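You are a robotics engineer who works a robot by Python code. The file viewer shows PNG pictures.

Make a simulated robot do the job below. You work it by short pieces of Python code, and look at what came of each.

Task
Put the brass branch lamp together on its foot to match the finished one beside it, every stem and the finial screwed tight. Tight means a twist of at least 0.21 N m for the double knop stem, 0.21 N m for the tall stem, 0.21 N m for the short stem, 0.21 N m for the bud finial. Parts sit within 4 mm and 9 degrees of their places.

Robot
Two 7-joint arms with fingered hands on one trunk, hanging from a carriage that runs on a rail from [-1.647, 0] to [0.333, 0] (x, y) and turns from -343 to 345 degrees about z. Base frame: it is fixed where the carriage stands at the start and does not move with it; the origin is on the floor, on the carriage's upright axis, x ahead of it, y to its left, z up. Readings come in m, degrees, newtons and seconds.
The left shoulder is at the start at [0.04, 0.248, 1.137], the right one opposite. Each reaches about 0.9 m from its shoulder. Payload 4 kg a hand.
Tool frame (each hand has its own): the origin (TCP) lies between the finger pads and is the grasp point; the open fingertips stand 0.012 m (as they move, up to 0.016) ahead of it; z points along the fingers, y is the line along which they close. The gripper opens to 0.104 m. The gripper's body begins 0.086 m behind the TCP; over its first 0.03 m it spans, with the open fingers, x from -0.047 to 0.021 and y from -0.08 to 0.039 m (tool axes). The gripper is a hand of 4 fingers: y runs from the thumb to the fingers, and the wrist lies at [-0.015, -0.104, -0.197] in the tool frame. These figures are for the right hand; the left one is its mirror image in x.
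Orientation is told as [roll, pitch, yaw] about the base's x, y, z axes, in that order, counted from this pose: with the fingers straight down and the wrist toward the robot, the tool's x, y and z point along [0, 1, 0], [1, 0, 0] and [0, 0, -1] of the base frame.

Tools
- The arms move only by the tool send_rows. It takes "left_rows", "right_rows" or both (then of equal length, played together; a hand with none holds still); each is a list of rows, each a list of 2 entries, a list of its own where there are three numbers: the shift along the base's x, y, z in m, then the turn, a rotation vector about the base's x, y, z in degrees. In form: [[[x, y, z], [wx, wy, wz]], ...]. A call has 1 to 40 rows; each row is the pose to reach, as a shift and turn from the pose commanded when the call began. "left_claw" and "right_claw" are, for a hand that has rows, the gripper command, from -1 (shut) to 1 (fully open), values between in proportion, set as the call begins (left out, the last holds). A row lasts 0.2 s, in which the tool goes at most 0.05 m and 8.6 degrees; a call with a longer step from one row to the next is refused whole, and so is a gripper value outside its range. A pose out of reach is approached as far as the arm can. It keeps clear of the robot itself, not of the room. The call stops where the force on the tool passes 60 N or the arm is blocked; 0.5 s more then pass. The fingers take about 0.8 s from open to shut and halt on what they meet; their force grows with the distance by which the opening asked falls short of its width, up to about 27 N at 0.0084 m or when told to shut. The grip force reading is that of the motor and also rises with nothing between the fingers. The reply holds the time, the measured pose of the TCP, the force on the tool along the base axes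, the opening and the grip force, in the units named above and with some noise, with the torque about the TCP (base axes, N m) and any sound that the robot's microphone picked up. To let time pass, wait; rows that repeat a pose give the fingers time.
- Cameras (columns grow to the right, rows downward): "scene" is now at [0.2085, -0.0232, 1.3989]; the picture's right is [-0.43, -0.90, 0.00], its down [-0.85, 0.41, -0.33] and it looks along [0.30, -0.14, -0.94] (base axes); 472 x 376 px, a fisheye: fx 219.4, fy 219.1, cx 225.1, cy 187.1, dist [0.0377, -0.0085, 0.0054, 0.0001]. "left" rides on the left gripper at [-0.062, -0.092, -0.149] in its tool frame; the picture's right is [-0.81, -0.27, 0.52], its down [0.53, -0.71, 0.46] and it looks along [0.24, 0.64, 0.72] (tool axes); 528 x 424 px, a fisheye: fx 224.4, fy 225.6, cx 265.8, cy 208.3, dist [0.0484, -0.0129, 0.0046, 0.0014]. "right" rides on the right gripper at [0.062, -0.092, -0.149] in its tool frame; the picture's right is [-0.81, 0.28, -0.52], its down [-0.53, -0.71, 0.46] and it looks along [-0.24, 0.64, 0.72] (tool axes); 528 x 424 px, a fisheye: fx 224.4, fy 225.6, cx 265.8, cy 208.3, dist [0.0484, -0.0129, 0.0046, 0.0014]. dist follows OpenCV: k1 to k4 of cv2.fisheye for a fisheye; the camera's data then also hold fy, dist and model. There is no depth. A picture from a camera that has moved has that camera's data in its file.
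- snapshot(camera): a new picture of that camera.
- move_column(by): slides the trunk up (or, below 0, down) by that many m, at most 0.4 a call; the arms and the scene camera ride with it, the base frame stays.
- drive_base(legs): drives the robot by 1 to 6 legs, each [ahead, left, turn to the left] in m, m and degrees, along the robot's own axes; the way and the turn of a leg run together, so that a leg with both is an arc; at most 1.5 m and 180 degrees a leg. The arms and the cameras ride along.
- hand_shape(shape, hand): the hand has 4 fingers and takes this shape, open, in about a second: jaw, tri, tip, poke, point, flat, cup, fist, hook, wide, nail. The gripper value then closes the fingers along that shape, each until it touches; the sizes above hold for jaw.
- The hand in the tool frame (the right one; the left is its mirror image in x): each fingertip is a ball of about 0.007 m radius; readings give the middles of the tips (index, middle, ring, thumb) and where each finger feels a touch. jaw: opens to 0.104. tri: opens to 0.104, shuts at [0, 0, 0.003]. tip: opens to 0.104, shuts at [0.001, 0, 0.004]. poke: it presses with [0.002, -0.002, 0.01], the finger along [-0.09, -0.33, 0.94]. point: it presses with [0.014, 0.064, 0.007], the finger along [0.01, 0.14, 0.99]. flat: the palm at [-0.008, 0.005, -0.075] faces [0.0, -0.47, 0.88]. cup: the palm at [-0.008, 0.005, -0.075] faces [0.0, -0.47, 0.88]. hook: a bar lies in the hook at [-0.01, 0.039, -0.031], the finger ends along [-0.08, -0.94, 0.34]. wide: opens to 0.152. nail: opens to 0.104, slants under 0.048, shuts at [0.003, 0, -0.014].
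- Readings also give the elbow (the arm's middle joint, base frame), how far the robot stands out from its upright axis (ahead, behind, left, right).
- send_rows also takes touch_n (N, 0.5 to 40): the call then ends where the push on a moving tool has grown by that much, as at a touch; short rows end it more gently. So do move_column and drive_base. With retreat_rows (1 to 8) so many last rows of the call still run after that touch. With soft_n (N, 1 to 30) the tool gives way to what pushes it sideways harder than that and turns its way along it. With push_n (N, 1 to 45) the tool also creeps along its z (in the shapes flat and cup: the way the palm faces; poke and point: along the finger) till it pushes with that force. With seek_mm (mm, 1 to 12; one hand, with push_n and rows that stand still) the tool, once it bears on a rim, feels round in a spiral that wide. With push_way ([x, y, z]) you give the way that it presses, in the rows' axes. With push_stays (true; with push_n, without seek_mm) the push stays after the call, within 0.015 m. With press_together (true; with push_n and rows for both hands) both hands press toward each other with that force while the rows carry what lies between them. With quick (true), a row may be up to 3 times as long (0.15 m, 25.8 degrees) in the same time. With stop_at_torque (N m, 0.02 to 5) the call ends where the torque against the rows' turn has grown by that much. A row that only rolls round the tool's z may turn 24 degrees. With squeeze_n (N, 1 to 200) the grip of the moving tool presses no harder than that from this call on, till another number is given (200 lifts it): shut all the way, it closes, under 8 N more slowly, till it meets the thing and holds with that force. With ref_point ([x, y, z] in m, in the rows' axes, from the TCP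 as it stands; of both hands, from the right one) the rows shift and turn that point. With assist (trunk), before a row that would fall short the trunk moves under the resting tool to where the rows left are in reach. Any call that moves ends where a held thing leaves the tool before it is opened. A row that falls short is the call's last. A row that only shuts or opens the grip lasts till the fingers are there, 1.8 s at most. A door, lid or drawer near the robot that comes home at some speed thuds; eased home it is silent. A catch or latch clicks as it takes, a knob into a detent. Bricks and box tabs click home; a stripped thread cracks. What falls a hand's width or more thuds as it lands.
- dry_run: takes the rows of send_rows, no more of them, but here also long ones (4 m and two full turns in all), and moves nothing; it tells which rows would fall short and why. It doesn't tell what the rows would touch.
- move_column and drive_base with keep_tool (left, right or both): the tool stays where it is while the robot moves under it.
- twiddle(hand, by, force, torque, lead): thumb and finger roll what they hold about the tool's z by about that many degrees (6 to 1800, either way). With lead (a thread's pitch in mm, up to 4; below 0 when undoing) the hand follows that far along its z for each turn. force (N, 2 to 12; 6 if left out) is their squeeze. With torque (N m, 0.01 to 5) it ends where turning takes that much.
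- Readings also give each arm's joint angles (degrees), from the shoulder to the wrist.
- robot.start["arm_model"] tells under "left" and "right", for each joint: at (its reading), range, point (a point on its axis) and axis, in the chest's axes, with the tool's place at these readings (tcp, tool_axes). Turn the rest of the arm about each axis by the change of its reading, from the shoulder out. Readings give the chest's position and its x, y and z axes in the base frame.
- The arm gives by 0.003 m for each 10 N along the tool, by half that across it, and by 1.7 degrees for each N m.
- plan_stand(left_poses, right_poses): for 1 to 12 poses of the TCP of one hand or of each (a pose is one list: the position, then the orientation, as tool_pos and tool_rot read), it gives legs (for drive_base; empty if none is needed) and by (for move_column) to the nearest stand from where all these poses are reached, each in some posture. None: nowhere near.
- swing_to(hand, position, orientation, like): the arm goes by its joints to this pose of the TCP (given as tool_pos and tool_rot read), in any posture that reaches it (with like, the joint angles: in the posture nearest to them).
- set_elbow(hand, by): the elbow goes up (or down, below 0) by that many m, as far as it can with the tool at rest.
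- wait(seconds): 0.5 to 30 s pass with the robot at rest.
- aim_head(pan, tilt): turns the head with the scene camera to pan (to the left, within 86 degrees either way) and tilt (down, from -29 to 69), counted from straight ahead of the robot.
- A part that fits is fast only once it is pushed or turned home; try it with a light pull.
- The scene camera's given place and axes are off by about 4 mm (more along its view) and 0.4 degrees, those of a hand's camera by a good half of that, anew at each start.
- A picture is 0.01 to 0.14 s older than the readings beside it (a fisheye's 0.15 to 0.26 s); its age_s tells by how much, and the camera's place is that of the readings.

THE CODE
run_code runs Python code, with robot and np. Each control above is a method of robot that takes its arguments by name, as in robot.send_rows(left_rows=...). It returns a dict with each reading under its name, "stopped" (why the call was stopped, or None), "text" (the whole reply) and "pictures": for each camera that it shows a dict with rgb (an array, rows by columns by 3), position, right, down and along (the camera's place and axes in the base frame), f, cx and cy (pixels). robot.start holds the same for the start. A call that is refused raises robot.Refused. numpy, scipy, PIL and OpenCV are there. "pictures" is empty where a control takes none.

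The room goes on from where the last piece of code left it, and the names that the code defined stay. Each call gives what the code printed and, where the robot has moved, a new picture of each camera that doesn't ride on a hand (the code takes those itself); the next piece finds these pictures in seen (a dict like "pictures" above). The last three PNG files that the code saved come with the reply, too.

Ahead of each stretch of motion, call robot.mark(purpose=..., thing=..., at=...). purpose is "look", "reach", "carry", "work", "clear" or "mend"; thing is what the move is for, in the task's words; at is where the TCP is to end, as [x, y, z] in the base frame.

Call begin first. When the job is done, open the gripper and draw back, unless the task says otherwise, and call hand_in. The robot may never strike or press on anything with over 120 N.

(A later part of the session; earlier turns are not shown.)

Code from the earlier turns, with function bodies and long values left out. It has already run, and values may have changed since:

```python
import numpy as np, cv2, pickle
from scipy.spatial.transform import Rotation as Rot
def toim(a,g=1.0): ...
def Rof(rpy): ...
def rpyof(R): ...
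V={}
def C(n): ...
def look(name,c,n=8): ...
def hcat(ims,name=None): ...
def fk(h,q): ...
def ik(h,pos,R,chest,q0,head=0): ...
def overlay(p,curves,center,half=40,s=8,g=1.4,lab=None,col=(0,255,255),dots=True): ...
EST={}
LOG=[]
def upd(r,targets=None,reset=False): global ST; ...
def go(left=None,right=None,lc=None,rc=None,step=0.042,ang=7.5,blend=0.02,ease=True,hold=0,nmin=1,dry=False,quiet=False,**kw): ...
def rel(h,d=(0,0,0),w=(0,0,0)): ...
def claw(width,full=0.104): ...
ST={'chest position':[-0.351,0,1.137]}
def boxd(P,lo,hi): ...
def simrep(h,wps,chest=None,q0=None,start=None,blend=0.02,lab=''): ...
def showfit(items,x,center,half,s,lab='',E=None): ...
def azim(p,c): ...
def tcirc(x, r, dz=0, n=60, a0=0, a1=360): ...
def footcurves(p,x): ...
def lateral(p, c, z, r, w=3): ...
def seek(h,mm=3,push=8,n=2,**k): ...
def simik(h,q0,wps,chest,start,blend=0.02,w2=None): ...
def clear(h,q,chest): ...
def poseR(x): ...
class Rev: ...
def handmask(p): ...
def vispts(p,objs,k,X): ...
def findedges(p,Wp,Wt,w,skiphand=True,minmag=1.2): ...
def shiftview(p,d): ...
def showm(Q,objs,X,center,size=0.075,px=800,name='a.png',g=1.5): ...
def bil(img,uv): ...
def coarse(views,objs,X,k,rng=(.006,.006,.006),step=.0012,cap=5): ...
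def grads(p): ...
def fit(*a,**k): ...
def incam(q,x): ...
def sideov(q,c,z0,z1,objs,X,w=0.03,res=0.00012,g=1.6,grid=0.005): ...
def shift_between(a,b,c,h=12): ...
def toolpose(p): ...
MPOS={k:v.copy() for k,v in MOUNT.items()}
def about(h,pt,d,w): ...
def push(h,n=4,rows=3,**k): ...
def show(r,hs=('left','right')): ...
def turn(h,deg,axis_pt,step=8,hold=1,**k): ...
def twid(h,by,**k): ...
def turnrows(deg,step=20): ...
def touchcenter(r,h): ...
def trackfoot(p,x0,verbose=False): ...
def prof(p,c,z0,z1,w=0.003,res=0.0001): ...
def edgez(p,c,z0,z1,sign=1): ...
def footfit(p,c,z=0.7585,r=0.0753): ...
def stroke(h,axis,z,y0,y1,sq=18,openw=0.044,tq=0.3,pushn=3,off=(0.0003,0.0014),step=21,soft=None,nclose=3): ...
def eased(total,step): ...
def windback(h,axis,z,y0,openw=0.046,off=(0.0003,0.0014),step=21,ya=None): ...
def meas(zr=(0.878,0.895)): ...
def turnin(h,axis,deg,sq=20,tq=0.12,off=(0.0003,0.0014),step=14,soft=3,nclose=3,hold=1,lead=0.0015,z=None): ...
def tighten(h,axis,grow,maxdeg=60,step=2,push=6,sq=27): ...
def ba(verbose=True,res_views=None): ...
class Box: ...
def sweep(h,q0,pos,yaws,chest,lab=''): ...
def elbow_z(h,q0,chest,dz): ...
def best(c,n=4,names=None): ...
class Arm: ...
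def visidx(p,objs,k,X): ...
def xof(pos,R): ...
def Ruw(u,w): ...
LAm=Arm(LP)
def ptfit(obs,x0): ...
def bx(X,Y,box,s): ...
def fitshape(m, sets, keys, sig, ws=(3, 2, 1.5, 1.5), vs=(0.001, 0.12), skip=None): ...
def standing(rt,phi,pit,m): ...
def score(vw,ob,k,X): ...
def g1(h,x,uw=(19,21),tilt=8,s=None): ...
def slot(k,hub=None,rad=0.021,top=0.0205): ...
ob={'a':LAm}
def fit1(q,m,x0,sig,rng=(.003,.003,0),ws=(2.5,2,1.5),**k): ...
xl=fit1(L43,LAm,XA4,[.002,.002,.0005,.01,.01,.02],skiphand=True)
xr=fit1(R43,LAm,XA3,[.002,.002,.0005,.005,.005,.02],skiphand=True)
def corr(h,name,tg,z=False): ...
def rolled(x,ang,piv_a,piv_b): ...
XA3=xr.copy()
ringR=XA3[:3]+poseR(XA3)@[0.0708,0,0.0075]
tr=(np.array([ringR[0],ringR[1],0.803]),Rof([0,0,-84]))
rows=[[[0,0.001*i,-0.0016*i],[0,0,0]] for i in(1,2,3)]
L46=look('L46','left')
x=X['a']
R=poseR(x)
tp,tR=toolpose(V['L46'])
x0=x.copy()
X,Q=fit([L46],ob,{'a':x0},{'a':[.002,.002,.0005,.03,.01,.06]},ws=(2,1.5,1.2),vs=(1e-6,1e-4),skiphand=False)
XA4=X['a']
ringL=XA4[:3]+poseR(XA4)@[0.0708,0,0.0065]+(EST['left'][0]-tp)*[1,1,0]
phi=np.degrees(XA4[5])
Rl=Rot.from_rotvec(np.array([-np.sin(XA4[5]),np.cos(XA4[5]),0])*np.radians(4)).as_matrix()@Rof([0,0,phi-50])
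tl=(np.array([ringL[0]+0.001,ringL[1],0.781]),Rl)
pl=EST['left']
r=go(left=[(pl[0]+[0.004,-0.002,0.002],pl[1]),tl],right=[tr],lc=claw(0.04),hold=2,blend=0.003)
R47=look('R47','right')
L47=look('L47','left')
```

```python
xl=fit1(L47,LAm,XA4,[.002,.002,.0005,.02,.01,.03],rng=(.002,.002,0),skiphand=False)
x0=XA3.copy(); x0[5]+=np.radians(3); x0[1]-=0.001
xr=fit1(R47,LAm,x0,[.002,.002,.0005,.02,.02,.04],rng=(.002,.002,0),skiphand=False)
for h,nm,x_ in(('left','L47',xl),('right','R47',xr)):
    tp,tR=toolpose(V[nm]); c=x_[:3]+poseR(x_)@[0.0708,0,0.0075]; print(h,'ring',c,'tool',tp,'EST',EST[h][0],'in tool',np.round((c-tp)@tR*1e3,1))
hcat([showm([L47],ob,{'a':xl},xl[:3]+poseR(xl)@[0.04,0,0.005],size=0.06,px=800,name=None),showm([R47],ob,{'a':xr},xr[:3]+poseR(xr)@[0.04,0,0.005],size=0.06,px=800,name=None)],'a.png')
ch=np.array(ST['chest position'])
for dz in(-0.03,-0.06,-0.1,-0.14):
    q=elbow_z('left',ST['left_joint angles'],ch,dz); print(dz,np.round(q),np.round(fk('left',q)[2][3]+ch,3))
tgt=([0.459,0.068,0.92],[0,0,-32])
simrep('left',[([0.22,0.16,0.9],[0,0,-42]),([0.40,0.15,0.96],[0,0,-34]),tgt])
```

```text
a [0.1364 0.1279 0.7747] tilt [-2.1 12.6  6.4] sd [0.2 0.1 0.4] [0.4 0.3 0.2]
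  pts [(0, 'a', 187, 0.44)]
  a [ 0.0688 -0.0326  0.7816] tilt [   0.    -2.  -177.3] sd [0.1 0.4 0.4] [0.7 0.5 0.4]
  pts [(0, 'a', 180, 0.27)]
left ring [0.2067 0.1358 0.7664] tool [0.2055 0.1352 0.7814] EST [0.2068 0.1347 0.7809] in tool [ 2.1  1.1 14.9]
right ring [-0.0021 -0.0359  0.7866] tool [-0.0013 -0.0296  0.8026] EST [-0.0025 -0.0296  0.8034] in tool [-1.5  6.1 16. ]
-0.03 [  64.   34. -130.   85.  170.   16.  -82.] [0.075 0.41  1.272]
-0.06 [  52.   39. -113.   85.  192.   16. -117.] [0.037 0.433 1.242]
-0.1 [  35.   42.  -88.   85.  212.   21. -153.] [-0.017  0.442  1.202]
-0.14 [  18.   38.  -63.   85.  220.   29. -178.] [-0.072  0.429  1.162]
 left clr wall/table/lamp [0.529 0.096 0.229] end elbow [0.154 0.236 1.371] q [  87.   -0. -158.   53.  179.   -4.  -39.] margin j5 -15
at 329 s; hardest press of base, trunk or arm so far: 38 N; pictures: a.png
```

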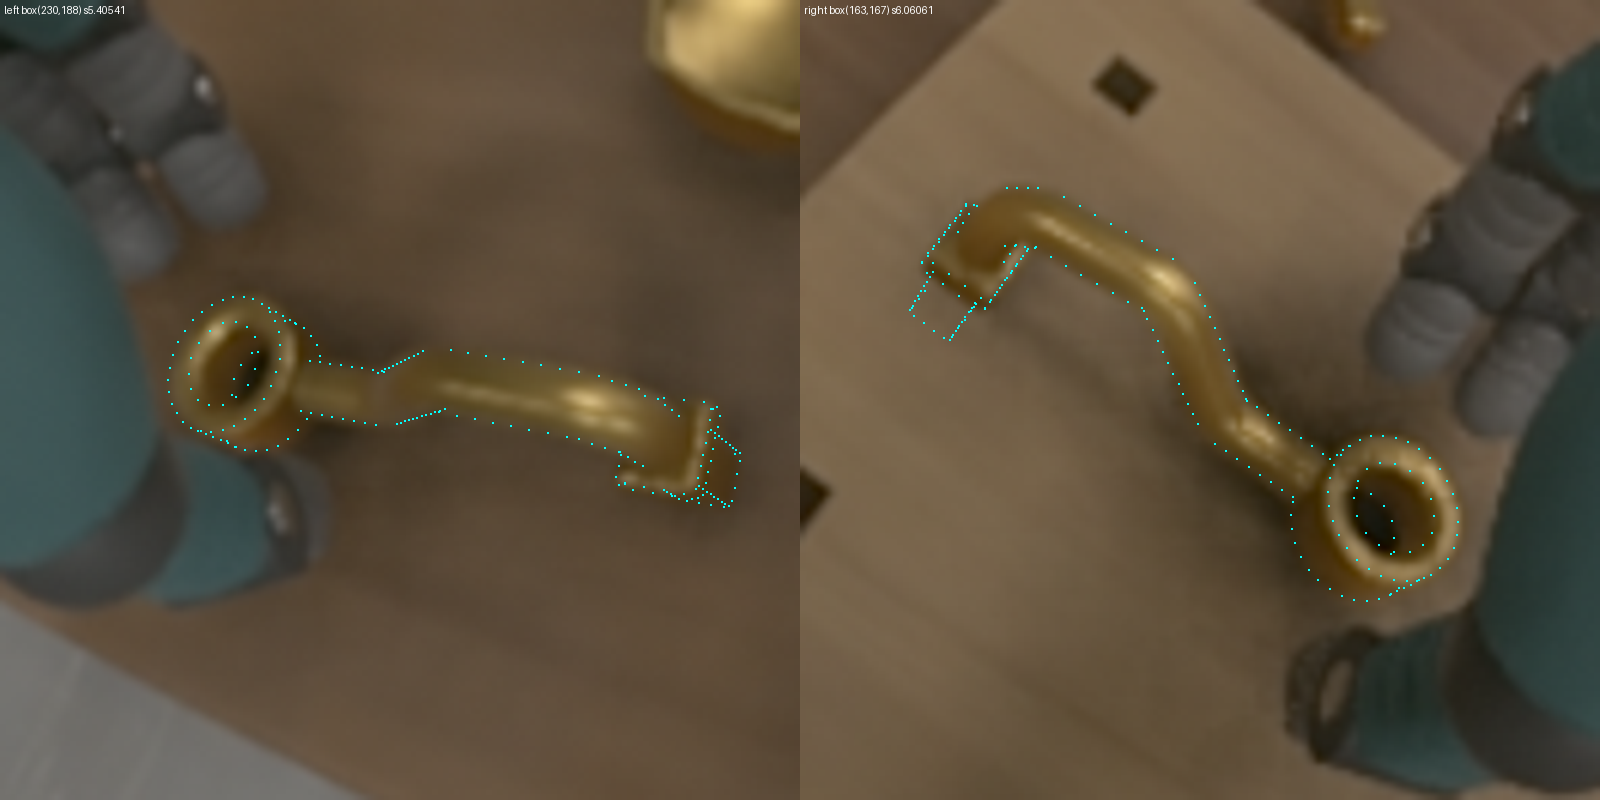

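```python
tl=rel('left',[0.0017,0.0007,-0.0113]); tr=rel('right',[-0.0008,-0.004,-0.0098])
r=go(left=[tl],right=[tr],step=0.004,hold=1,touch_n=3)
r=robot.send_rows(left_rows=[[[0,0,0],[0,0,0]]],right_rows=[[[0,0,0],[0,0,0]]],left_claw=-1,right_claw=-1,squeeze_n=7); upd(r); show(r)
print(r['left_fingertips'],r['right_fingertips'])
R48=look('R48','right'); L48=look('L48','left')
hcat([showm([L48],ob,{'a':xl},xl[:3]+poseR(xl)@[0.04,0,0.005],size=0.06,px=800,name=None),showm([R48],ob,{'a':xr},xr[:3]+poseR(xr)@[0.04,0,0.005],size=0.06,px=800,name=None)],'a.png')
```

```text
t 330.8 stopped: stopped in row 5 (right hand): the force on the tool changed by as much as was asked; the commanded pose now lies on the row's line, as far along as the tool got chest [-0.2085, 0.0003, 1.4155]
  left [0.2075, 0.1351, 0.7734] [-3.4, 2.4, -43.8] F [0.1, -0.3, 1.6] T [-0.01, -0.02, 0.01] w 0.0393 g 0.0 tri q [71.1, 24.6, -146.2, 83.2, 148.7, 19.5, -46.9] elb [0.1142, 0.3659, 1.2922]
  right [-0.0038, -0.0309, 0.7954] [0.2, -0.3, -84.1] F [0.2, -0.6, 0.5] T [0.01, -0.01, -0.01] w 0.0407 g 0.1 tri q [-7.7, 0.2, -59.2, 82.9, -29.0, -109.0, 142.4] elb [-0.1951, -0.2235, 1.0946]
  > left_touch: [-, [0.0132, 0.0245, 0.012], -, -]
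  > right_touch: [-, -, -, [0.0034, -0.031, 0.0118]]
  > left joints allow a turn about the tool's z of: [150.0, -10.0]
  > right joints allow a turn about the tool's z of: [30.0, -190.0]
  > stopped in row 5 (right hand): the force on the tool changed by as much as was asked; the commanded pose now lies on the row's line, as far along as the tool got
t 332.5 stopped: None chest [-0.2085, 0.0004, 1.4155]
  left [0.2072, 0.1353, 0.773] [-3.3, 2.5, -43.8] F [0.5, -0.5, -0.5] T [0.02, 0.03, -0.02] w 0.0136 g 7.0 tri q [71.0, 24.6, -146.2, 83.1, 148.8, 19.4, -46.9] elb [0.1136, 0.3686, 1.2909]
  right [-0.0036, -0.0305, 0.7958] [0.2, -0.3, -84.1] F [0.1, 0.6, 1.2] T [0.02, 0.0, 0.05] w 0.0131 g 5.9 tri q [-7.7, 0.2, -59.2, 82.9, -29.0, -109.0, 142.4] elb [-0.1951, -0.2235, 1.0946]
  > left_mean force: [0.07, -0.1, 0.48]
  > left_touch: [[-0.0064, 0.0074, 0.0035], [0.0069, 0.009, 0.0028], -, [0.0007, -0.0108, 0.0028]]
  > right_mean force: [0.04, 0.51, 1.37]
  > right_touch: [[0.0049, 0.0096, 0.0038], [-0.0059, 0.0093, 0.0044], -, [-0.0004, -0.0125, 0.0049]]
  > left joints allow a turn about the tool's z of: [150.0, -10.0]
  > right joints allow a turn about the tool's z of: [30.0, -190.0]
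[[-0.0088, 0.0121, 0.0033], [0.0075, 0.0145, 0.0044], [0.0254, -0.0072, -0.06], [0.0002, -0.0163, 0.0029]] [[0.0079, 0.0143, 0.0039], [-0.0091, 0.0125, 0.0046], [-0.0258, -0.007, -0.0581], [0.0003, -0.017, 0.0029]]
at 333 s; hardest press of base, trunk or arm so far: 38 N; pictures: scene, a.png
```

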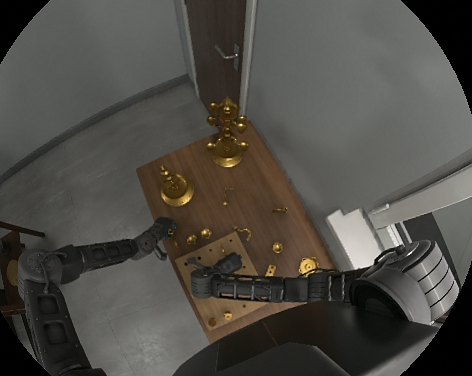

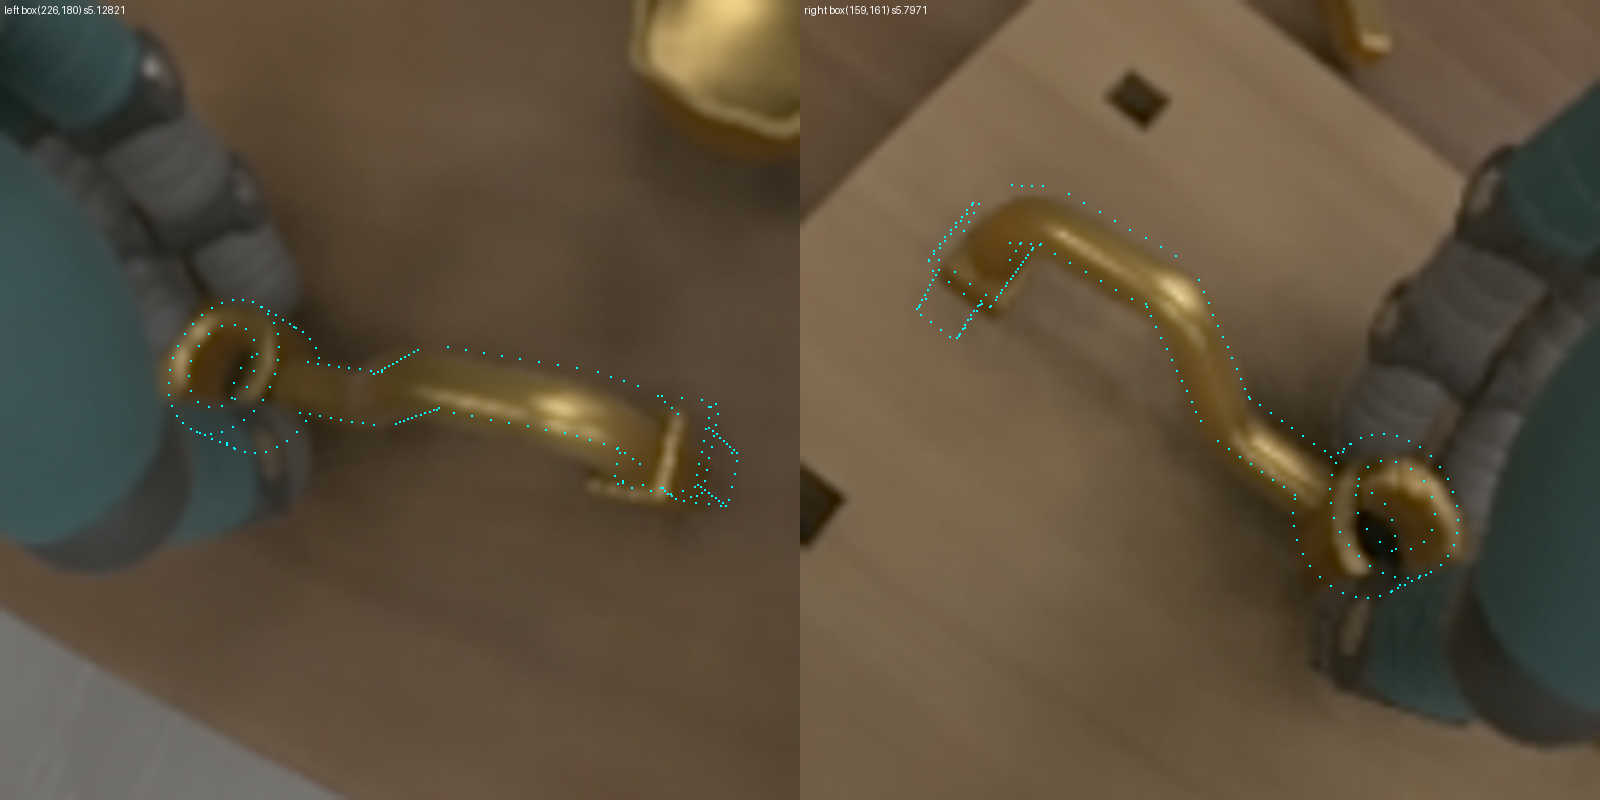

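```python
robot.mark(purpose='carry',thing='long arms',at=[0.207,0.135,0.81])
rows=[[[0,0,0],[0,0,0]]]+[[[0,0,z],[0,0,0]] for z in(0.002,0.006,0.012,0.019,0.027,0.035,0.04,0.04,0.04)]
r=robot.send_rows(left_rows=rows,right_rows=rows,squeeze_n=22,touch_n=8); upd(r,{'left':rel('left',[0,0,0.04]),'right':rel('right',[0,0,0.04])}); show(r)
print(r['left_fingertips'],r['right_fingertips'])
R49=look('R49','right'); L49=look('L49','left')
def inhand(h,name,m,x0,rng=(.004,.004,.003),sig=(.003,.003,.002,.15,.15,.1),**k):
    q=C(name); x=fit1(q,m,x0,list(sig),rng=rng,ws=(3,2,1.5,1.2),skiphand=False,**k); tp,tR=toolpose(V[name])
    ph=tR.T@(x[:3]-tp); Rh=tR.T@poseR(x); print(h,'ring in tool',np.round((ph+Rh@[m.par['uc']/1e3,0,0.0065])*1e3,1),'w in tool',np.round(Rh[:,2],3),'origin',np.round(ph*1e3,1))
    return x,(ph,Rh)
x0=xl.copy(); x0[:3]+=[0.002,0,0.04]; xl2,HL=inhand('left','L49',LAm,x0)
x0=xr.copy(); x0[:3]+=[-0.001,0.001,0.04]; xr2,HR=inhand('right','R49',LAm,x0)
hcat([showm([L49],ob,{'a':xl2},xl2[:3]+poseR(xl2)@[0.04,0,0.005],size=0.06,px=800,name=None),showm([R49],ob,{'a':xr2},xr2[:3]+poseR(xr2)@[0.04,0,0.005],size=0.06,px=800,name=None)],'a.png')
```

```text
t 335.1 stopped: None chest [-0.2086, 0.0003, 1.4161]
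  left [0.2069, 0.1352, 0.8127] [-3.3, 2.5, -43.8] F [0.0, 0.8, -0.5] T [0.0, 0.02, -0.05] w 0.0108 g 21.7 tri q [77.1, 27.9, -146.6, 91.7, 157.3, 20.4, -55.8] elb [0.119, 0.3824, 1.3212]
  right [-0.0031, -0.0318, 0.8358] [0.2, -0.5, -84.1] F [0.3, -0.2, -0.4] T [0.01, 0.02, 0.03] w 0.0112 g 22.1 tri q [-8.5, 1.4, -59.7, 90.9, -30.2, -115.0, 139.3] elb [-0.2014, -0.2289, 1.0942]
  > left_mean force: [-0.31, 0.45, -0.55]
  > left_touch: [[-0.0058, 0.0062, 0.0044], [0.0092, 0.0085, 0.003], -, [0.0016, -0.0098, 0.0029]]
  > right_mean force: [0.26, 0.58, -0.78]
  > right_touch: [[0.0048, 0.0107, 0.0029], [-0.0071, 0.0094, 0.006], -, [0.0, -0.0085, 0.0029]]
  > left joints allow a turn about the tool's z of: [170.0, 0.0]
  > right joints allow a turn about the tool's z of: [20.0, -200.0]
[[-0.0092, 0.009, 0.0044], [0.0109, 0.0128, 0.0026], [0.0252, -0.0048, -0.0658], [0.0002, -0.0144, 0.0034]] [[0.0089, 0.0132, 0.004], [-0.0107, 0.0115, 0.0047], [-0.0248, -0.0036, -0.0656], [0.0002, -0.0146, 0.0024]]
  a [0.1419 0.1271 0.8107] tilt [-1.5 12.7  7. ] sd [0.2 0.2 1. ] [0.4 0.5 0.2]
  pts [(0, 'a', 144, 0.38)]
left ring in tool [ 3.7  3.5 12. ] w in tool [ 0.113  0.095 -0.989] origin [-51.2 -41.4   8. ]
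  a [ 0.0663 -0.0329  0.8184] tilt [   1.3    1.5 -179. ] sd [0.1 0.4 0.6] [0.7 0.6 0.4]
  pts [(0, 'a', 186, 0.29)]
right ring in tool [-0.5  2.3  9. ] w in tool [ 0.027  0.033 -0.999] origin [69.8  8.  17.6]
at 335 s; hardest press of base, trunk or arm so far: 38 N; pictures: scene, a.png
```

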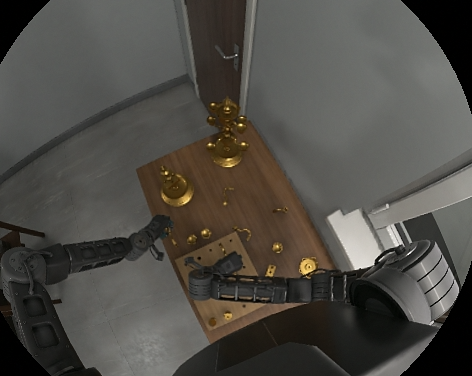

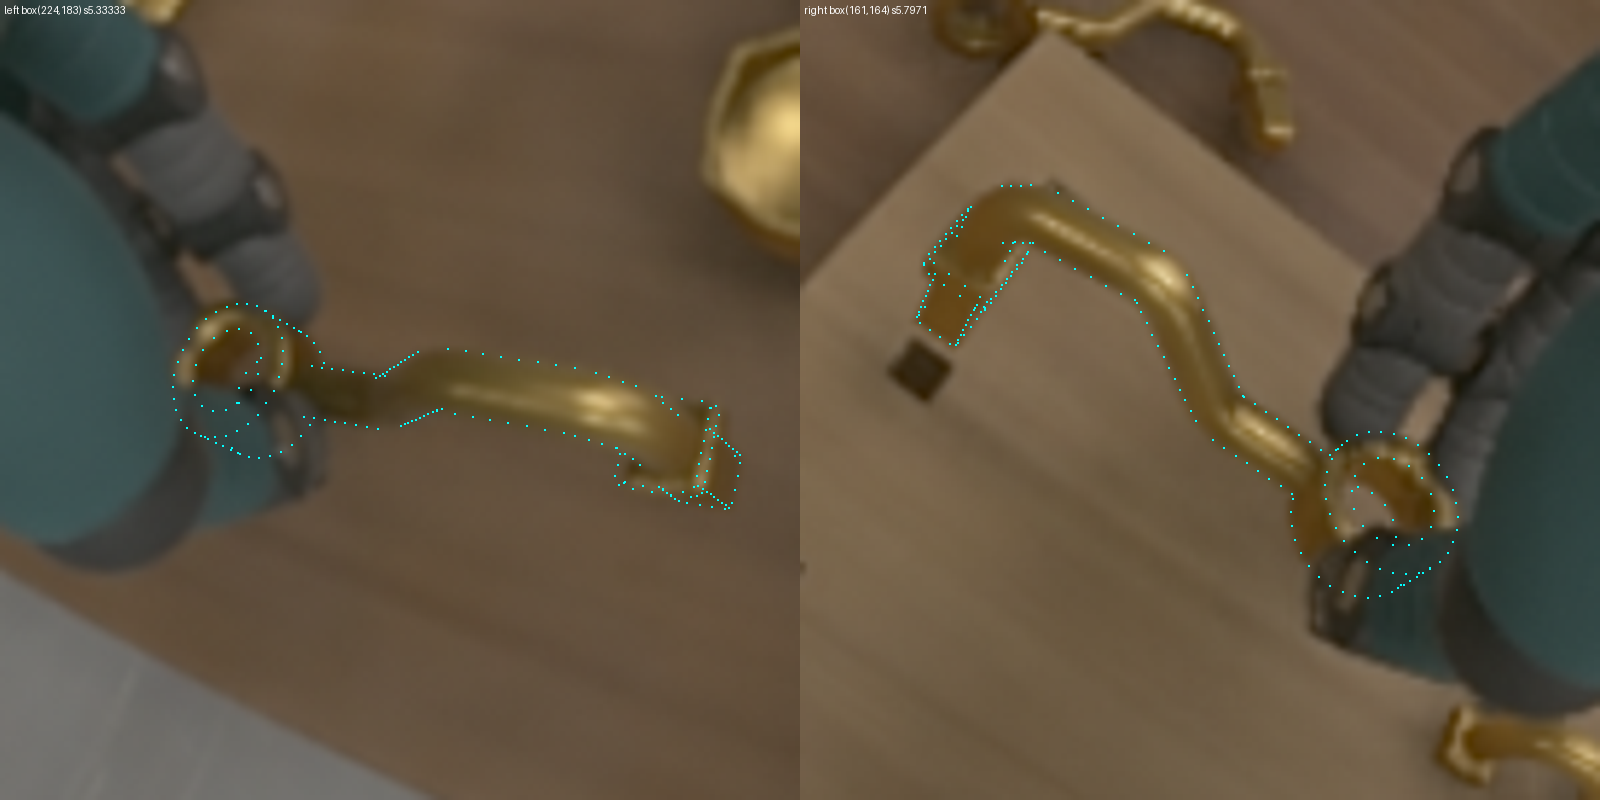

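```python
def tipcirc(h,name,tp_=None):
    tp,tR=toolpose(V[name]); q=C(name); o=[]
    for t in (tp_ or ST[h+'_fingertips']):
        c=tp+tR@np.array(t); d=c-q['position']; d/=np.linalg.norm(d); a=np.cross(d,[0,0,1.]); a/=np.linalg.norm(a); b=np.cross(d,a); th=np.linspace(0,2*np.pi,30)[:,None]
        o.append(c+0.007*(np.cos(th)*a+np.sin(th)*b))
    return o
hcat([overlay(C(n),tipcirc(h,n),toolpose(V[n])[0],40,10,g=1.8) for h,n in(('left','L49'),('right','R49'))],'a.png')
S49=look('S49','scene')
hcat([toim(L49['rgb'],1.4).resize((792,636)),toim(R49['rgb'],1.4).resize((792,636))],'b.png')
```

```text
at 335 s; hardest press of base, trunk or arm so far: 38 N; pictures: a.png, b.png
```

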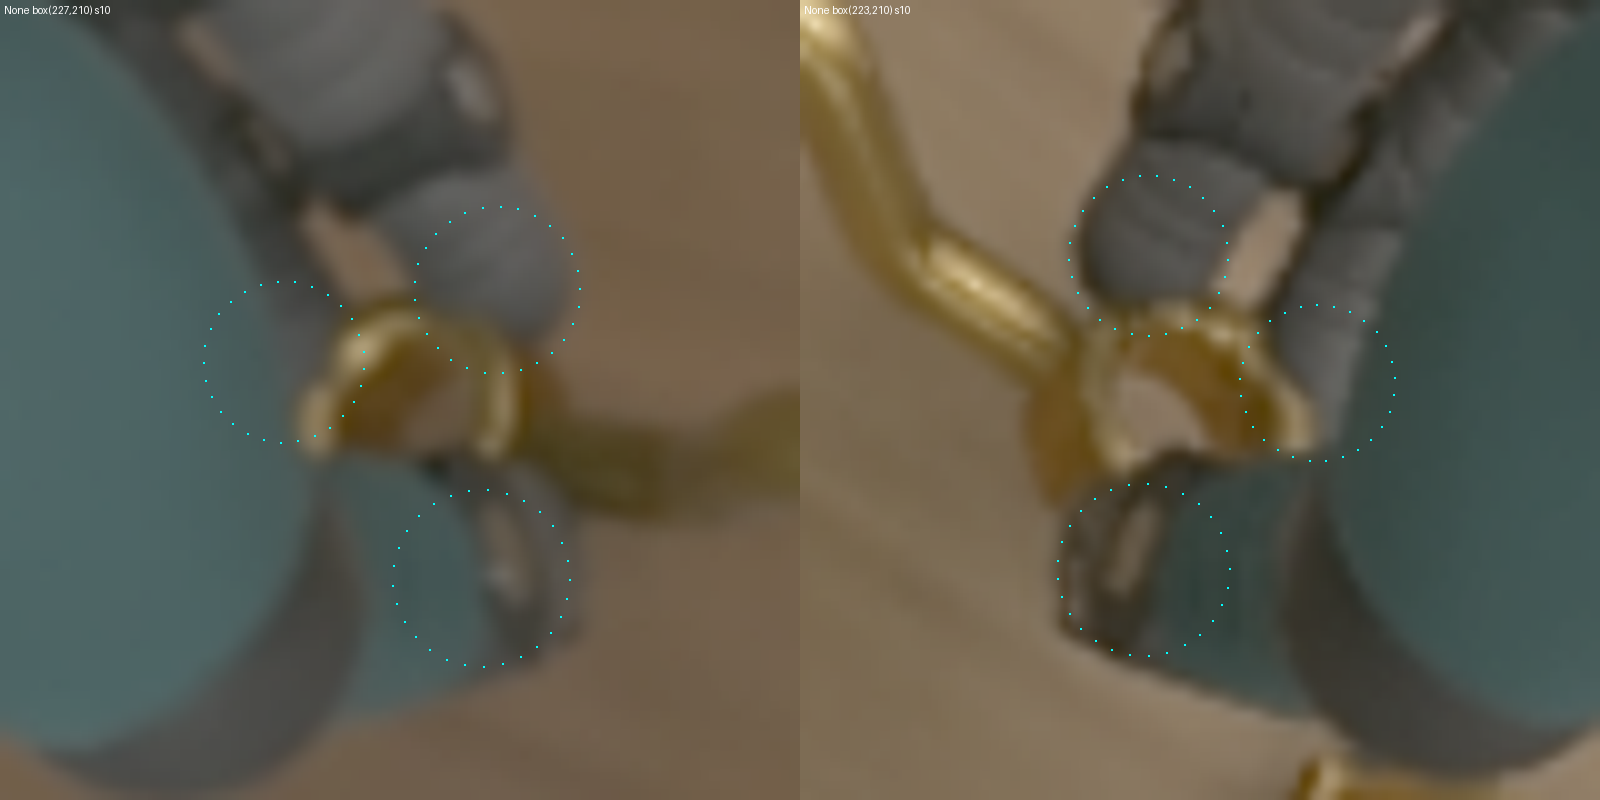

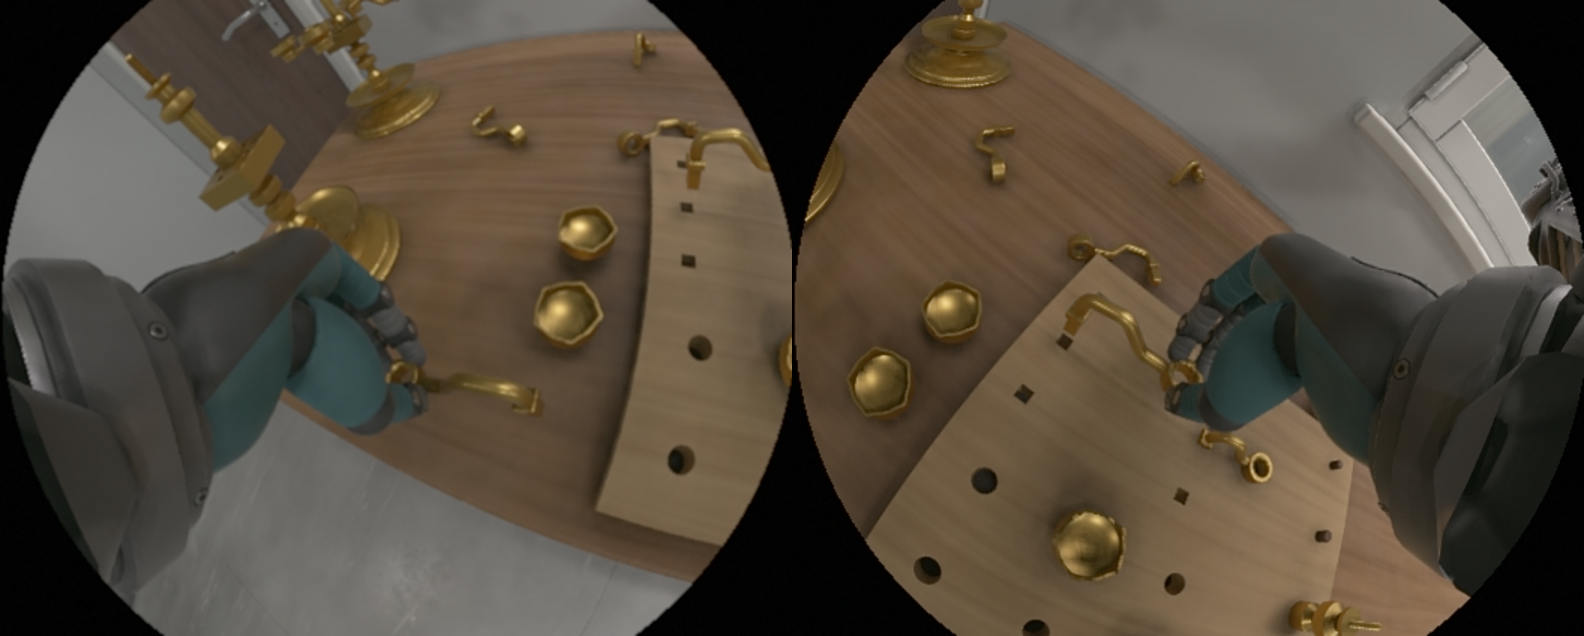

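```python
def toolfor(xt,H):
    R=poseR(xt)@H[1].T; return xt[:3]-R@H[0],R
def shiftray(h,H,d):
    c=np.array(MPOS[h]); p=H[0]+H[1]@[0.035,0,0.01]-c; return (H[0]-d*p/np.linalg.norm(p),H[1])
HL0=shiftray('left',HL,0.005); HR0=shiftray('right',HR,0.003)
tL=toolfor(slot(0),HL0); tR_=toolfor(slot(2),HR0); print(tL[0],rpyof(tL[1]),tR_[0],rpyof(tR_[1]))
ch=np.array(ST['chest position']); q0=np.array(ST['left_joint angles'])
pre=tL[0]+np.array([-0.03,0.10,0.04])
for seed in([45,15,-50,55,45,-60,0],[60,20,-80,55,70,-40,-5],[35,5,-30,55,30,-70,0]):
    q1,e=ik('left',pre,tL[1],ch,np.array(seed,float)); print(np.round(q1),round(e,2),np.round(fk('left',q1)[2][3]+ch,3))
    for t in np.linspace(0,1,7):
        p,R,_,_=fk('left',q0+(q1-q0)*t); print('    ',np.round(p+ch,3),np.round(rpyof(R)),'peg',np.round(p+ch+R@(HL0[0]+HL0[1]@[0,0,-0.017]),3))
go(left=[(EST['left'][0]+[0.02,0.03,0.08],EST['left'][1]),(pre,tL[1]),(tL[0]+[0,0,0.03],tL[1])],dry=True);
```

```text
[0.455  0.066  0.9196] [  6.5022  -5.4758 -33.2515] [0.2833 0.0124 0.919 ] [  1.5478  -1.9095 -67.3784]
[ 33.  30. -46.  80.  38. -45.  -1.] 0.0 [0.01  0.394 1.185]
     [0.205 0.139 0.814] [ -3.   2. -43.] peg [0.134 0.13  0.799]
     [0.204 0.02  0.858] [-13.  -8. -53.] peg [0.132 0.02  0.844]
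     [ 0.218 -0.046  0.906] [-16. -16. -59.] peg [ 0.147 -0.039  0.889]
     [ 0.254 -0.064  0.942] [-13. -19. -62.] peg [ 0.185 -0.055  0.92 ]
     [ 0.312 -0.036  0.961] [ -7. -17. -59.] peg [ 0.243 -0.031  0.935]
     [0.376 0.041 0.966] [ -1. -12. -50.] peg [0.309 0.036 0.937]
     [0.425 0.166 0.96 ] [  7.  -5. -33.] peg [0.361 0.146 0.929]
[ 49.  38. -72.  80.  43. -35.  16.] 0.0 [0.044 0.427 1.245]
     [0.205 0.139 0.814] [ -3.   2. -43.] peg [0.134 0.13  0.799]
     [0.214 0.059 0.848] [-12.  -5. -49.] peg [0.142 0.055 0.835]
     [0.231 0.016 0.883] [-15. -10. -54.] peg [0.158 0.016 0.869]
     [0.261 0.007 0.908] [-14. -11. -56.] peg [0.19  0.009 0.892]
     [0.308 0.028 0.926] [ -9. -10. -53.] peg [0.237 0.029 0.906]
     [0.366 0.081 0.94 ] [ -2.  -7. -46.] peg [0.297 0.074 0.917]
     [0.425 0.166 0.96 ] [  7.  -5. -33.] peg [0.361 0.146 0.929]
[ 25.  20. -28.  80.  31. -52. -14.] 0.0 [-0.014  0.345  1.146]
     [0.205 0.139 0.814] [ -3.   2. -43.] peg [0.134 0.13  0.799]
     [ 0.197 -0.014  0.869] [-13. -11. -56.] peg [ 0.126 -0.01   0.854]
     [ 0.21  -0.1    0.936] [-14. -21. -65.] peg [ 0.141 -0.088  0.913]
     [ 0.253 -0.126  0.987] [ -9. -26. -69.] peg [ 0.188 -0.113  0.957]
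     [ 0.324 -0.092  1.011] [ -2. -24. -66.] peg [ 0.26  -0.084  0.975]
     [0.395 0.007 1.001] [  3. -17. -53.] peg [0.331 0.004 0.965]
     [0.425 0.166 0.96 ] [  7.  -5. -33.] peg [0.361 0.146 0.929]
11 rows: left hand would fall short: row 3, 4, 5, 6, 7, 8, 9, 10, 11 (row 3: joint 3, 5 at its end (1 is at the shoulder); short by 0.03 m and 1.0 degrees; another posture of the arm reaches the last pose; with assist the robot looks for a place from which the rows are in reach)
left fingertips at the last pose, as now bent (base frame): [[0.458, 0.054, 0.946], [0.472, 0.068, 0.949], [0.455, 0.087, 1.017], [0.444, 0.074, 0.945]]
at 335 s; hardest press of base, trunk or arm so far: 38 N; pictures: scene
```

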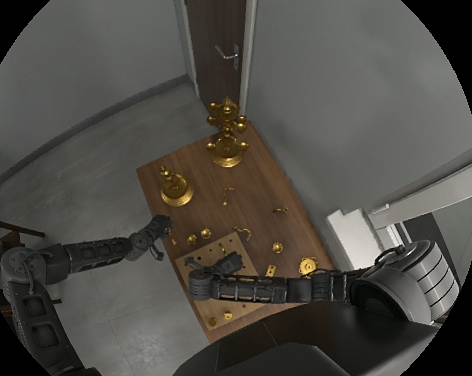

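```python
pl=EST['left'][0]
for mid,yw in(([0.30,0.19,0.90],-75),([0.33,0.20,0.93],-65),([0.30,0.17,0.90],-85)):
    W=[(pl+[0.02,0.01,0.012],[0,0,-55]),(mid,[0,0,yw])]
    q=simrep('left',W); go(left=W,dry=True)
    for dz in(-0.08,-0.13):
        q2=elbow_z('left',q,ch,dz); print('   ',dz,np.round(q2)); simrep('left',[(pre,tL[1]),(tL[0]+[0,0,0.03],tL[1]),tL],q0=q2)
```

```text
left clr wall/table/lamp [0.578 0.127 0.376] end elbow [0.076 0.448 1.335] q [  75.   42. -121.   80.  136.  -24.  -76.] margin j3 0
6 rows: every row is in reach
left fingertips at the last pose, as now bent (base frame): [[0.294, 0.179, 0.896], [0.314, 0.18, 0.897], [0.323, 0.201, 0.966], [0.297, 0.204, 0.897]]
    -0.08 [ 48.  46. -80.  80.  99. -40. -60.]
 left clr wall/table/lamp [0.52  0.216 0.225] end elbow [0.085 0.328 1.227] q [ 52.  19. -77.  61.  38. -32.  20.] margin j2 42
    -0.13 [ 32.  41. -55.  80.  84. -52. -60.]
 left clr wall/table/lamp [0.52  0.216 0.225] end elbow [0.053 0.305 1.184] q [ 40.  14. -53.  61.  30. -39.   4.] margin j2 37
 left clr wall/table/lamp [0.578 0.127 0.376] end elbow [0.085 0.447 1.366] q [  83.   42. -128.   82.  140.  -19.  -67.] margin j3 0
7 rows: every row is in reach
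left fingertips at the last pose, as now bent (base frame): [[0.326, 0.188, 0.926], [0.346, 0.193, 0.927], [0.351, 0.215, 0.996], [0.324, 0.213, 0.927]]
    -0.08 [ 57.  48. -88.  82. 100. -34. -47.]
 left clr wall/table/lamp [0.52  0.216 0.225] end elbow [0.096 0.331 1.244] q [ 56.  20. -85.  61.  40. -30.  26.] margin j2 43
    -0.13 [ 41.  45. -64.  82.  86. -45. -47.]
 left clr wall/table/lamp [0.52  0.216 0.225] end elbow [0.066 0.317 1.201] q [ 45.  17. -63.  61.  34. -36.  11.] margin j2 40
 left clr wall/table/lamp [0.578 0.127 0.376] end elbow [0.085 0.431 1.324] q [  73.   39. -117.   76.  136.  -32.  -83.] margin j3 0
7 rows: every row is in reach
left fingertips at the last pose, as now bent (base frame): [[0.292, 0.16, 0.896], [0.312, 0.158, 0.897], [0.324, 0.177, 0.966], [0.299, 0.184, 0.897]]
    -0.08 [ 48.  41. -77.  76. 101. -48. -70.]
 left clr wall/table/lamp [0.52  0.216 0.225] end elbow [0.082 0.327 1.223] q [ 51.  19. -75.  61.  37. -33.  19.] margin j2 42
    -0.13 [ 33.  36. -52.  76.  84. -60. -69.]
 left clr wall/table/lamp [0.52  0.216 0.225] end elbow [0.048 0.299 1.178] q [ 39.  13. -50.  61.  29. -40.   2.] margin j2 36
at 335 s; hardest press of base, trunk or arm so far: 38 N; pictures: scene
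```

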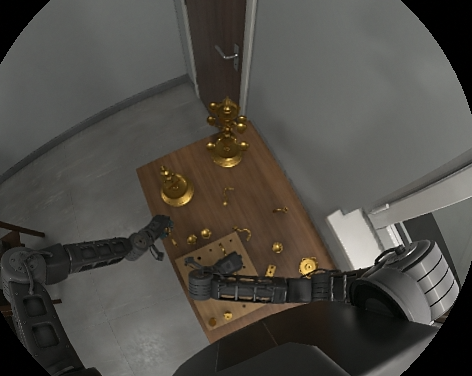

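```python
tL=toolfor(slot(1),HL0); print(tL[0],rpyof(tL[1]))
WL=[(pl+[0.02,0.01,0.012],[0,0,-55]),([0.30,0.19,0.90],[0,0,-75])]
pr=EST['right'][0]
WR=[(pr+[0.04,-0.005,0.012],[0,0,-78]),([0.17,-0.06,0.853],[0,0,-62])]
simrep('right',WR)
robot.mark(purpose='carry',thing='long arms',at=[float(v) for v in tL[0]])
r=go(left=WL,right=WR)
q=elbow_z('left',ST['left_joint angles'],ch,-0.14); print(np.round(q))
WL2=[([0.325,0.19,0.94],[0,0,0]),(tL[0]+[-0.004,0.012,0.032],tL[1])]
simrep('left',WL2,q0=q)
```

```text
[0.3449 0.1235 0.9196] [ 6.5022 -5.4758 56.7485]
 right clr wall/table/lamp [0.093 0.114 0.268] end elbow [-0.096 -0.259  1.099] q [  10.    6.  -57.   87.  -21. -104.  114.] margin j6 0
t 337.8 stopped: stopped in row 6 (right hand): the held thing left the tool; the commanded pose is now the measured one chest [-0.2086, 0.0003, 1.4155]
  left [0.3012, 0.1896, 0.8989] [0.2, -0.2, -74.8] F [0.0, -0.1, -1.8] T [-0.01, -0.04, -0.03] w 0.0097 g 22.1 tri q [74.1, 44.0, -119.3, 81.0, 133.4, -23.9, -74.1] elb [0.0735, 0.4521, 1.3315]
  right [0.1715, -0.0619, 0.8548] [0.3, 0.1, -62.3] F [-0.2, 0.7, 0.1] T [0.0, 0.01, -0.03] w 0.0 g 11.0 tri q [9.8, 6.3, -56.5, 87.3, -21.9, -103.8, 113.8] elb [-0.0982, -0.2617, 1.096]
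  > left_touch: [[-0.0056, 0.0051, 0.003], [0.0092, 0.0093, 0.0028], -, [0.0027, -0.0102, 0.0028]]
  > left joints allow a turn about the tool's z of: [130.0, -20.0]
  > right joints allow a turn about the tool's z of: [40.0, -140.0]
  > stopped in row 6 (right hand): the held thing left the tool; the commanded pose is now the measured one
[ 28.  40. -48.  81.  81. -54. -60.]
 left clr wall/table/lamp [0.422 0.2   0.165] end elbow [-0.013  0.225  1.13 ] q [  24.   -1.  -36.   76.  -30. -101.   83.] margin j6 14
at 338 s; hardest press of base, trunk or arm so far: 38 N; pictures: scene
```

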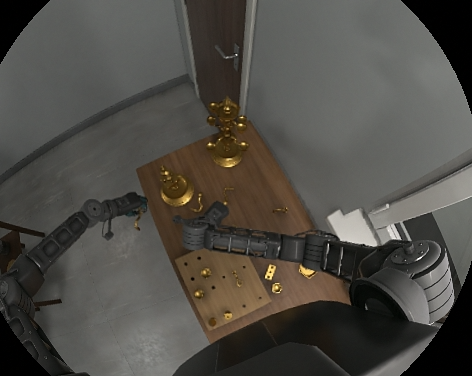

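```python
print(r['text'])
R50=look('R50','right'); L50=look('L50','left'); S50=look('S50','scene')
hcat([toim(L50['rgb'],1.4).resize((924,742)),toim(R50['rgb'],1.4).resize((924,742))],'a.png')
hcat([overlay(C('L50'),tipcirc('left','L50'),toolpose(V['L50'])[0],50,8,g=1.8),overlay(C('L49'),[],toolpose(V['L49'])[0],50,8,g=1.8)],'b.png')
```

```text
clock: 337.8
left_tool_pos: [0.3012, 0.1896, 0.8989]
left_tool_rot: [0.2, -0.2, -74.8]
left_force: [0.0, -0.1, -1.8]
left_torque: [-0.01, -0.04, -0.03]
left_width: 0.0097
left_finger_force: 22.1
left_shape: tri
left_fingertips: [[-0.0092, 0.0076, 0.0034], [0.0099, 0.0133, 0.003], [0.0252, -0.0048, -0.0658], [0.0023, -0.015, 0.0029]]
left_touch: [[-0.0056, 0.0051, 0.003], [0.0092, 0.0093, 0.0028], -, [0.0027, -0.0102, 0.0028]]
left_joint angles: [74.1, 44.0, -119.3, 81.0, 133.4, -23.9, -74.1]
left_elbow: [0.0735, 0.4521, 1.3315]
right_tool_pos: [0.1715, -0.0619, 0.8548]
right_tool_rot: [0.3, 0.1, -62.3]
right_force: [-0.2, 0.7, 0.1]
right_torque: [0.0, 0.01, -0.03]
right_width: 0.0
right_finger_force: 11.0
right_shape: tri
right_fingertips: [[0.0091, 0.0065, 0.0042], [-0.0093, 0.0053, 0.0038], [-0.0249, -0.0067, -0.0553], [-0.0004, -0.0056, 0.0025]]
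right_joint angles: [9.8, 6.3, -56.5, 87.3, -21.9, -103.8, 113.8]
right_elbow: [-0.0982, -0.2617, 1.096]
left joints allow a turn about the tool's z of: [130.0, -20.0]
right joints allow a turn about the tool's z of: [40.0, -140.0]
trunk travel left (down, up): [-0.537, 0.226]
robot x, y, heading: [-0.2057, 0.0037, -0.7]
stands out: [0.557, 0.094, 0.534, 0.332]
chest position: [-0.2086, 0.0003, 1.4155]
chest axes: [[1.0, -0.0086, 0.0], [0.0086, 1.0, 0.0], [0.0, 0.0, 1.0]]
head pan, tilt: [-25.6, 70.7]
hardest press of base, trunk or arm so far: 38 N
stops so far: 1
stopped in row 6 (right hand): the held thing left the tool; the commanded pose is now the measured one
at 338 s; hardest press of base, trunk or arm so far: 38 N; pictures: a.png, b.png
```

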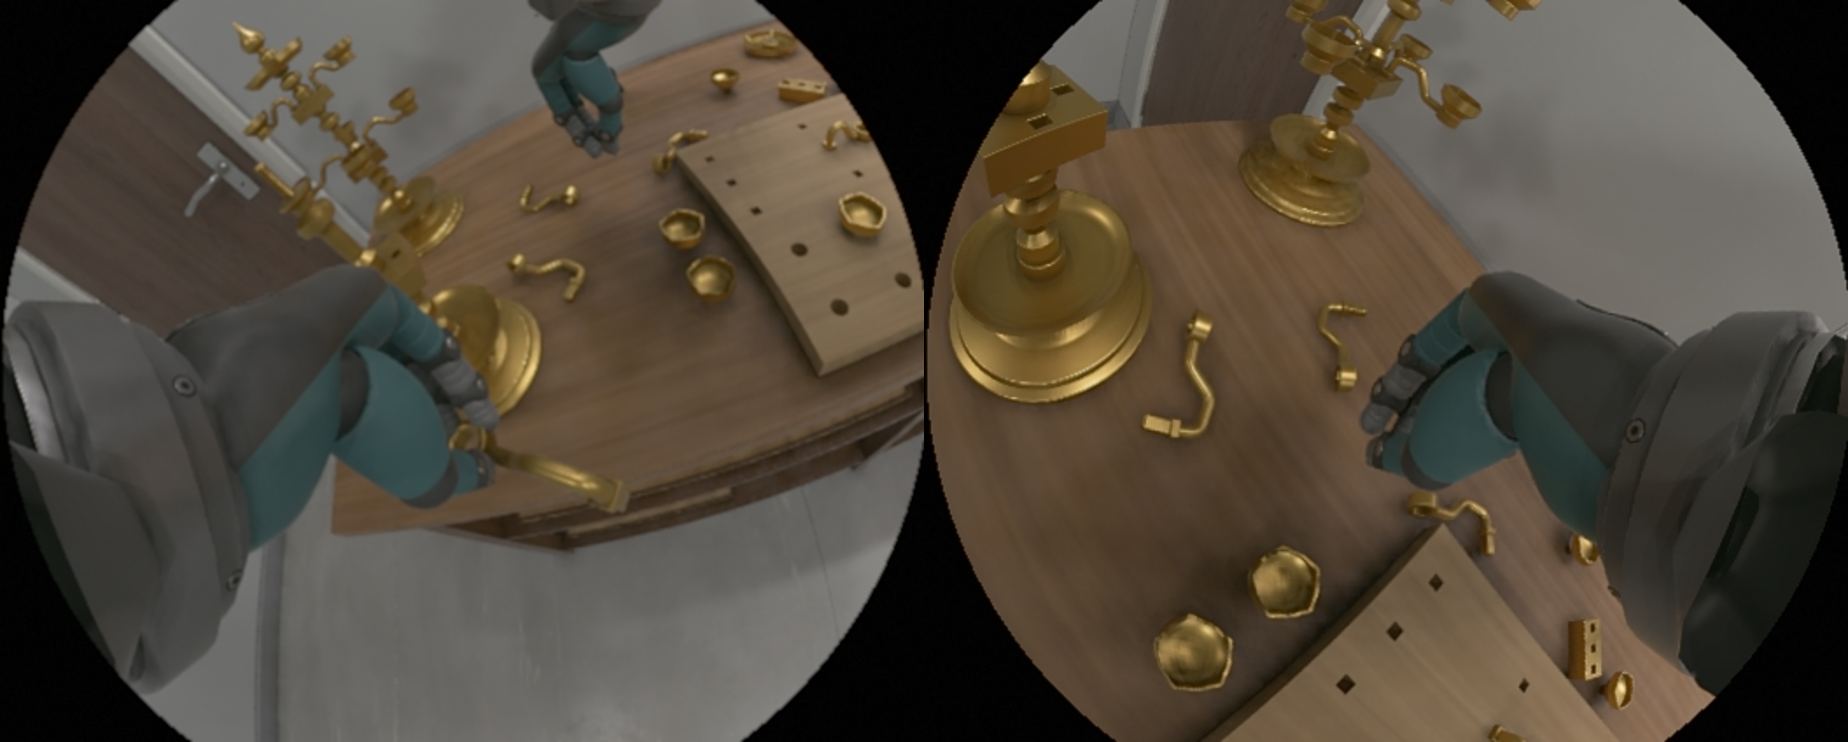

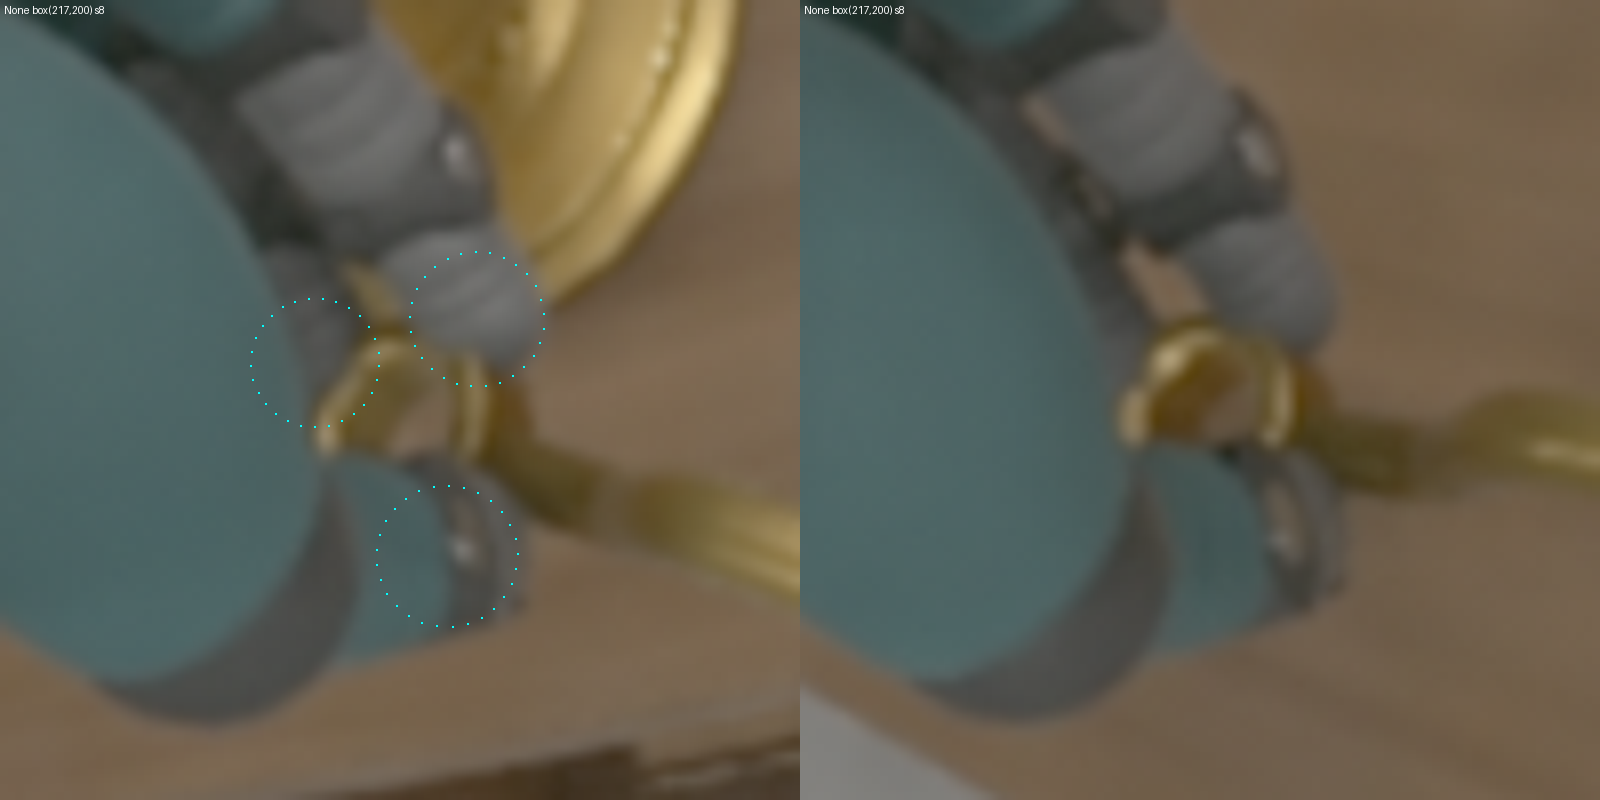

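```python
tp,tR=toolpose(V['L50']); bestx=None
for da in(-20,-15,-10,-5):
  for dp in(-8,0,8):
    Rh=Rot.from_rotvec([0,0,-np.radians(da)]).as_matrix()@HL0[1]@Rot.from_rotvec([0,np.radians(dp),0]).as_matrix(); ring=HL0[0]+HL0[1]@[0.0708,0,0.0065]
    x0=xof(tp+tR@(ring-Rh@[0.0708,0,0.0065]),tR@Rh); X=coarse([C('L50')],ob,{'a':x0},'a',rng=(.003,.003,.003),step=.001); s=score([C('L50')],ob,'a',X)
    if bestx is None or s>bestx[0]: bestx=(s,da,dp,X['a'])
print(bestx[:3])
xl3,HL=inhand('left','L50',LAm,bestx[3],rng=None)
print(np.round(poseR(xl3),3))
showm([C('L50')],ob,{'a':xl3},xl3[:3]+poseR(xl3)@[0.04,0,0.005],size=0.06,px=1000,name='a.png')
for l in LOG[-5:]: print(l['clock'],l['left_width'],l['left_fingertips'],l['right_width'],l['right_fingertips'])
```

```text
(np.float64(579.1072314214629), -10, -8)
  a [0.2464 0.2264 0.8806] tilt [  1.2  -0.3 -32.6] sd [0.3 0.3 1.1] [0.6 0.7 0.2]
  pts [(0, 'a', 137, 0.27)]
left ring in tool [ 5.   5.  12.9] w in tool [-0.007  0.022 -1.   ] origin [-42.3 -47.8  18.6]
[[ 0.842  0.539 -0.004]
 [-0.539  0.842 -0.021]
 [-0.008  0.02   1.   ]]
329.2 0.0384 [[-0.0093, 0.0273, 0.0051], [0.0088, 0.0272, 0.0042], [0.0247, -0.0073, -0.0546], [0.0001, -0.0276, 0.002]] 0.0404 [[0.0092, 0.0269, 0.0041], [-0.0076, 0.0271, 0.0036], [-0.0247, -0.0074, -0.0561], [-0.0009, -0.0278, 0.0025]]
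330.8 0.0393 [[-0.0094, 0.0253, 0.0038], [0.0088, 0.0272, 0.0042], [0.0247, -0.0073, -0.0546], [0.0001, -0.0276, 0.002]] 0.0407 [[0.0092, 0.0269, 0.0041], [-0.0076, 0.0271, 0.0036], [-0.0247, -0.0074, -0.0561], [-0.0009, -0.0278, 0.0025]]
332.5 0.0136 [[-0.0088, 0.0121, 0.0033], [0.0075, 0.0145, 0.0044], [0.0254, -0.0072, -0.06], [0.0002, -0.0163, 0.0029]] 0.0131 [[0.0079, 0.0143, 0.0039], [-0.0091, 0.0125, 0.0046], [-0.0258, -0.007, -0.0581], [0.0003, -0.017, 0.0029]]
335.1 0.0108 [[-0.0092, 0.009, 0.0044], [0.0109, 0.0128, 0.0026], [0.0252, -0.0048, -0.0658], [0.0002, -0.0144, 0.0034]] 0.0112 [[0.0089, 0.0132, 0.004], [-0.0107, 0.0115, 0.0047], [-0.0248, -0.0036, -0.0656], [0.0002, -0.0146, 0.0024]]
337.8 0.0097 [[-0.0092, 0.0076, 0.0034], [0.0099, 0.0133, 0.003], [0.0252, -0.0048, -0.0658], [0.0023, -0.015, 0.0029]] 0.0 [[0.0091, 0.0065, 0.0042], [-0.0093, 0.0053, 0.0038], [-0.0249, -0.0067, -0.0553], [-0.0004, -0.0056, 0.0025]]
at 338 s; hardest press of base, trunk or arm so far: 38 N; pictures: a.png
```

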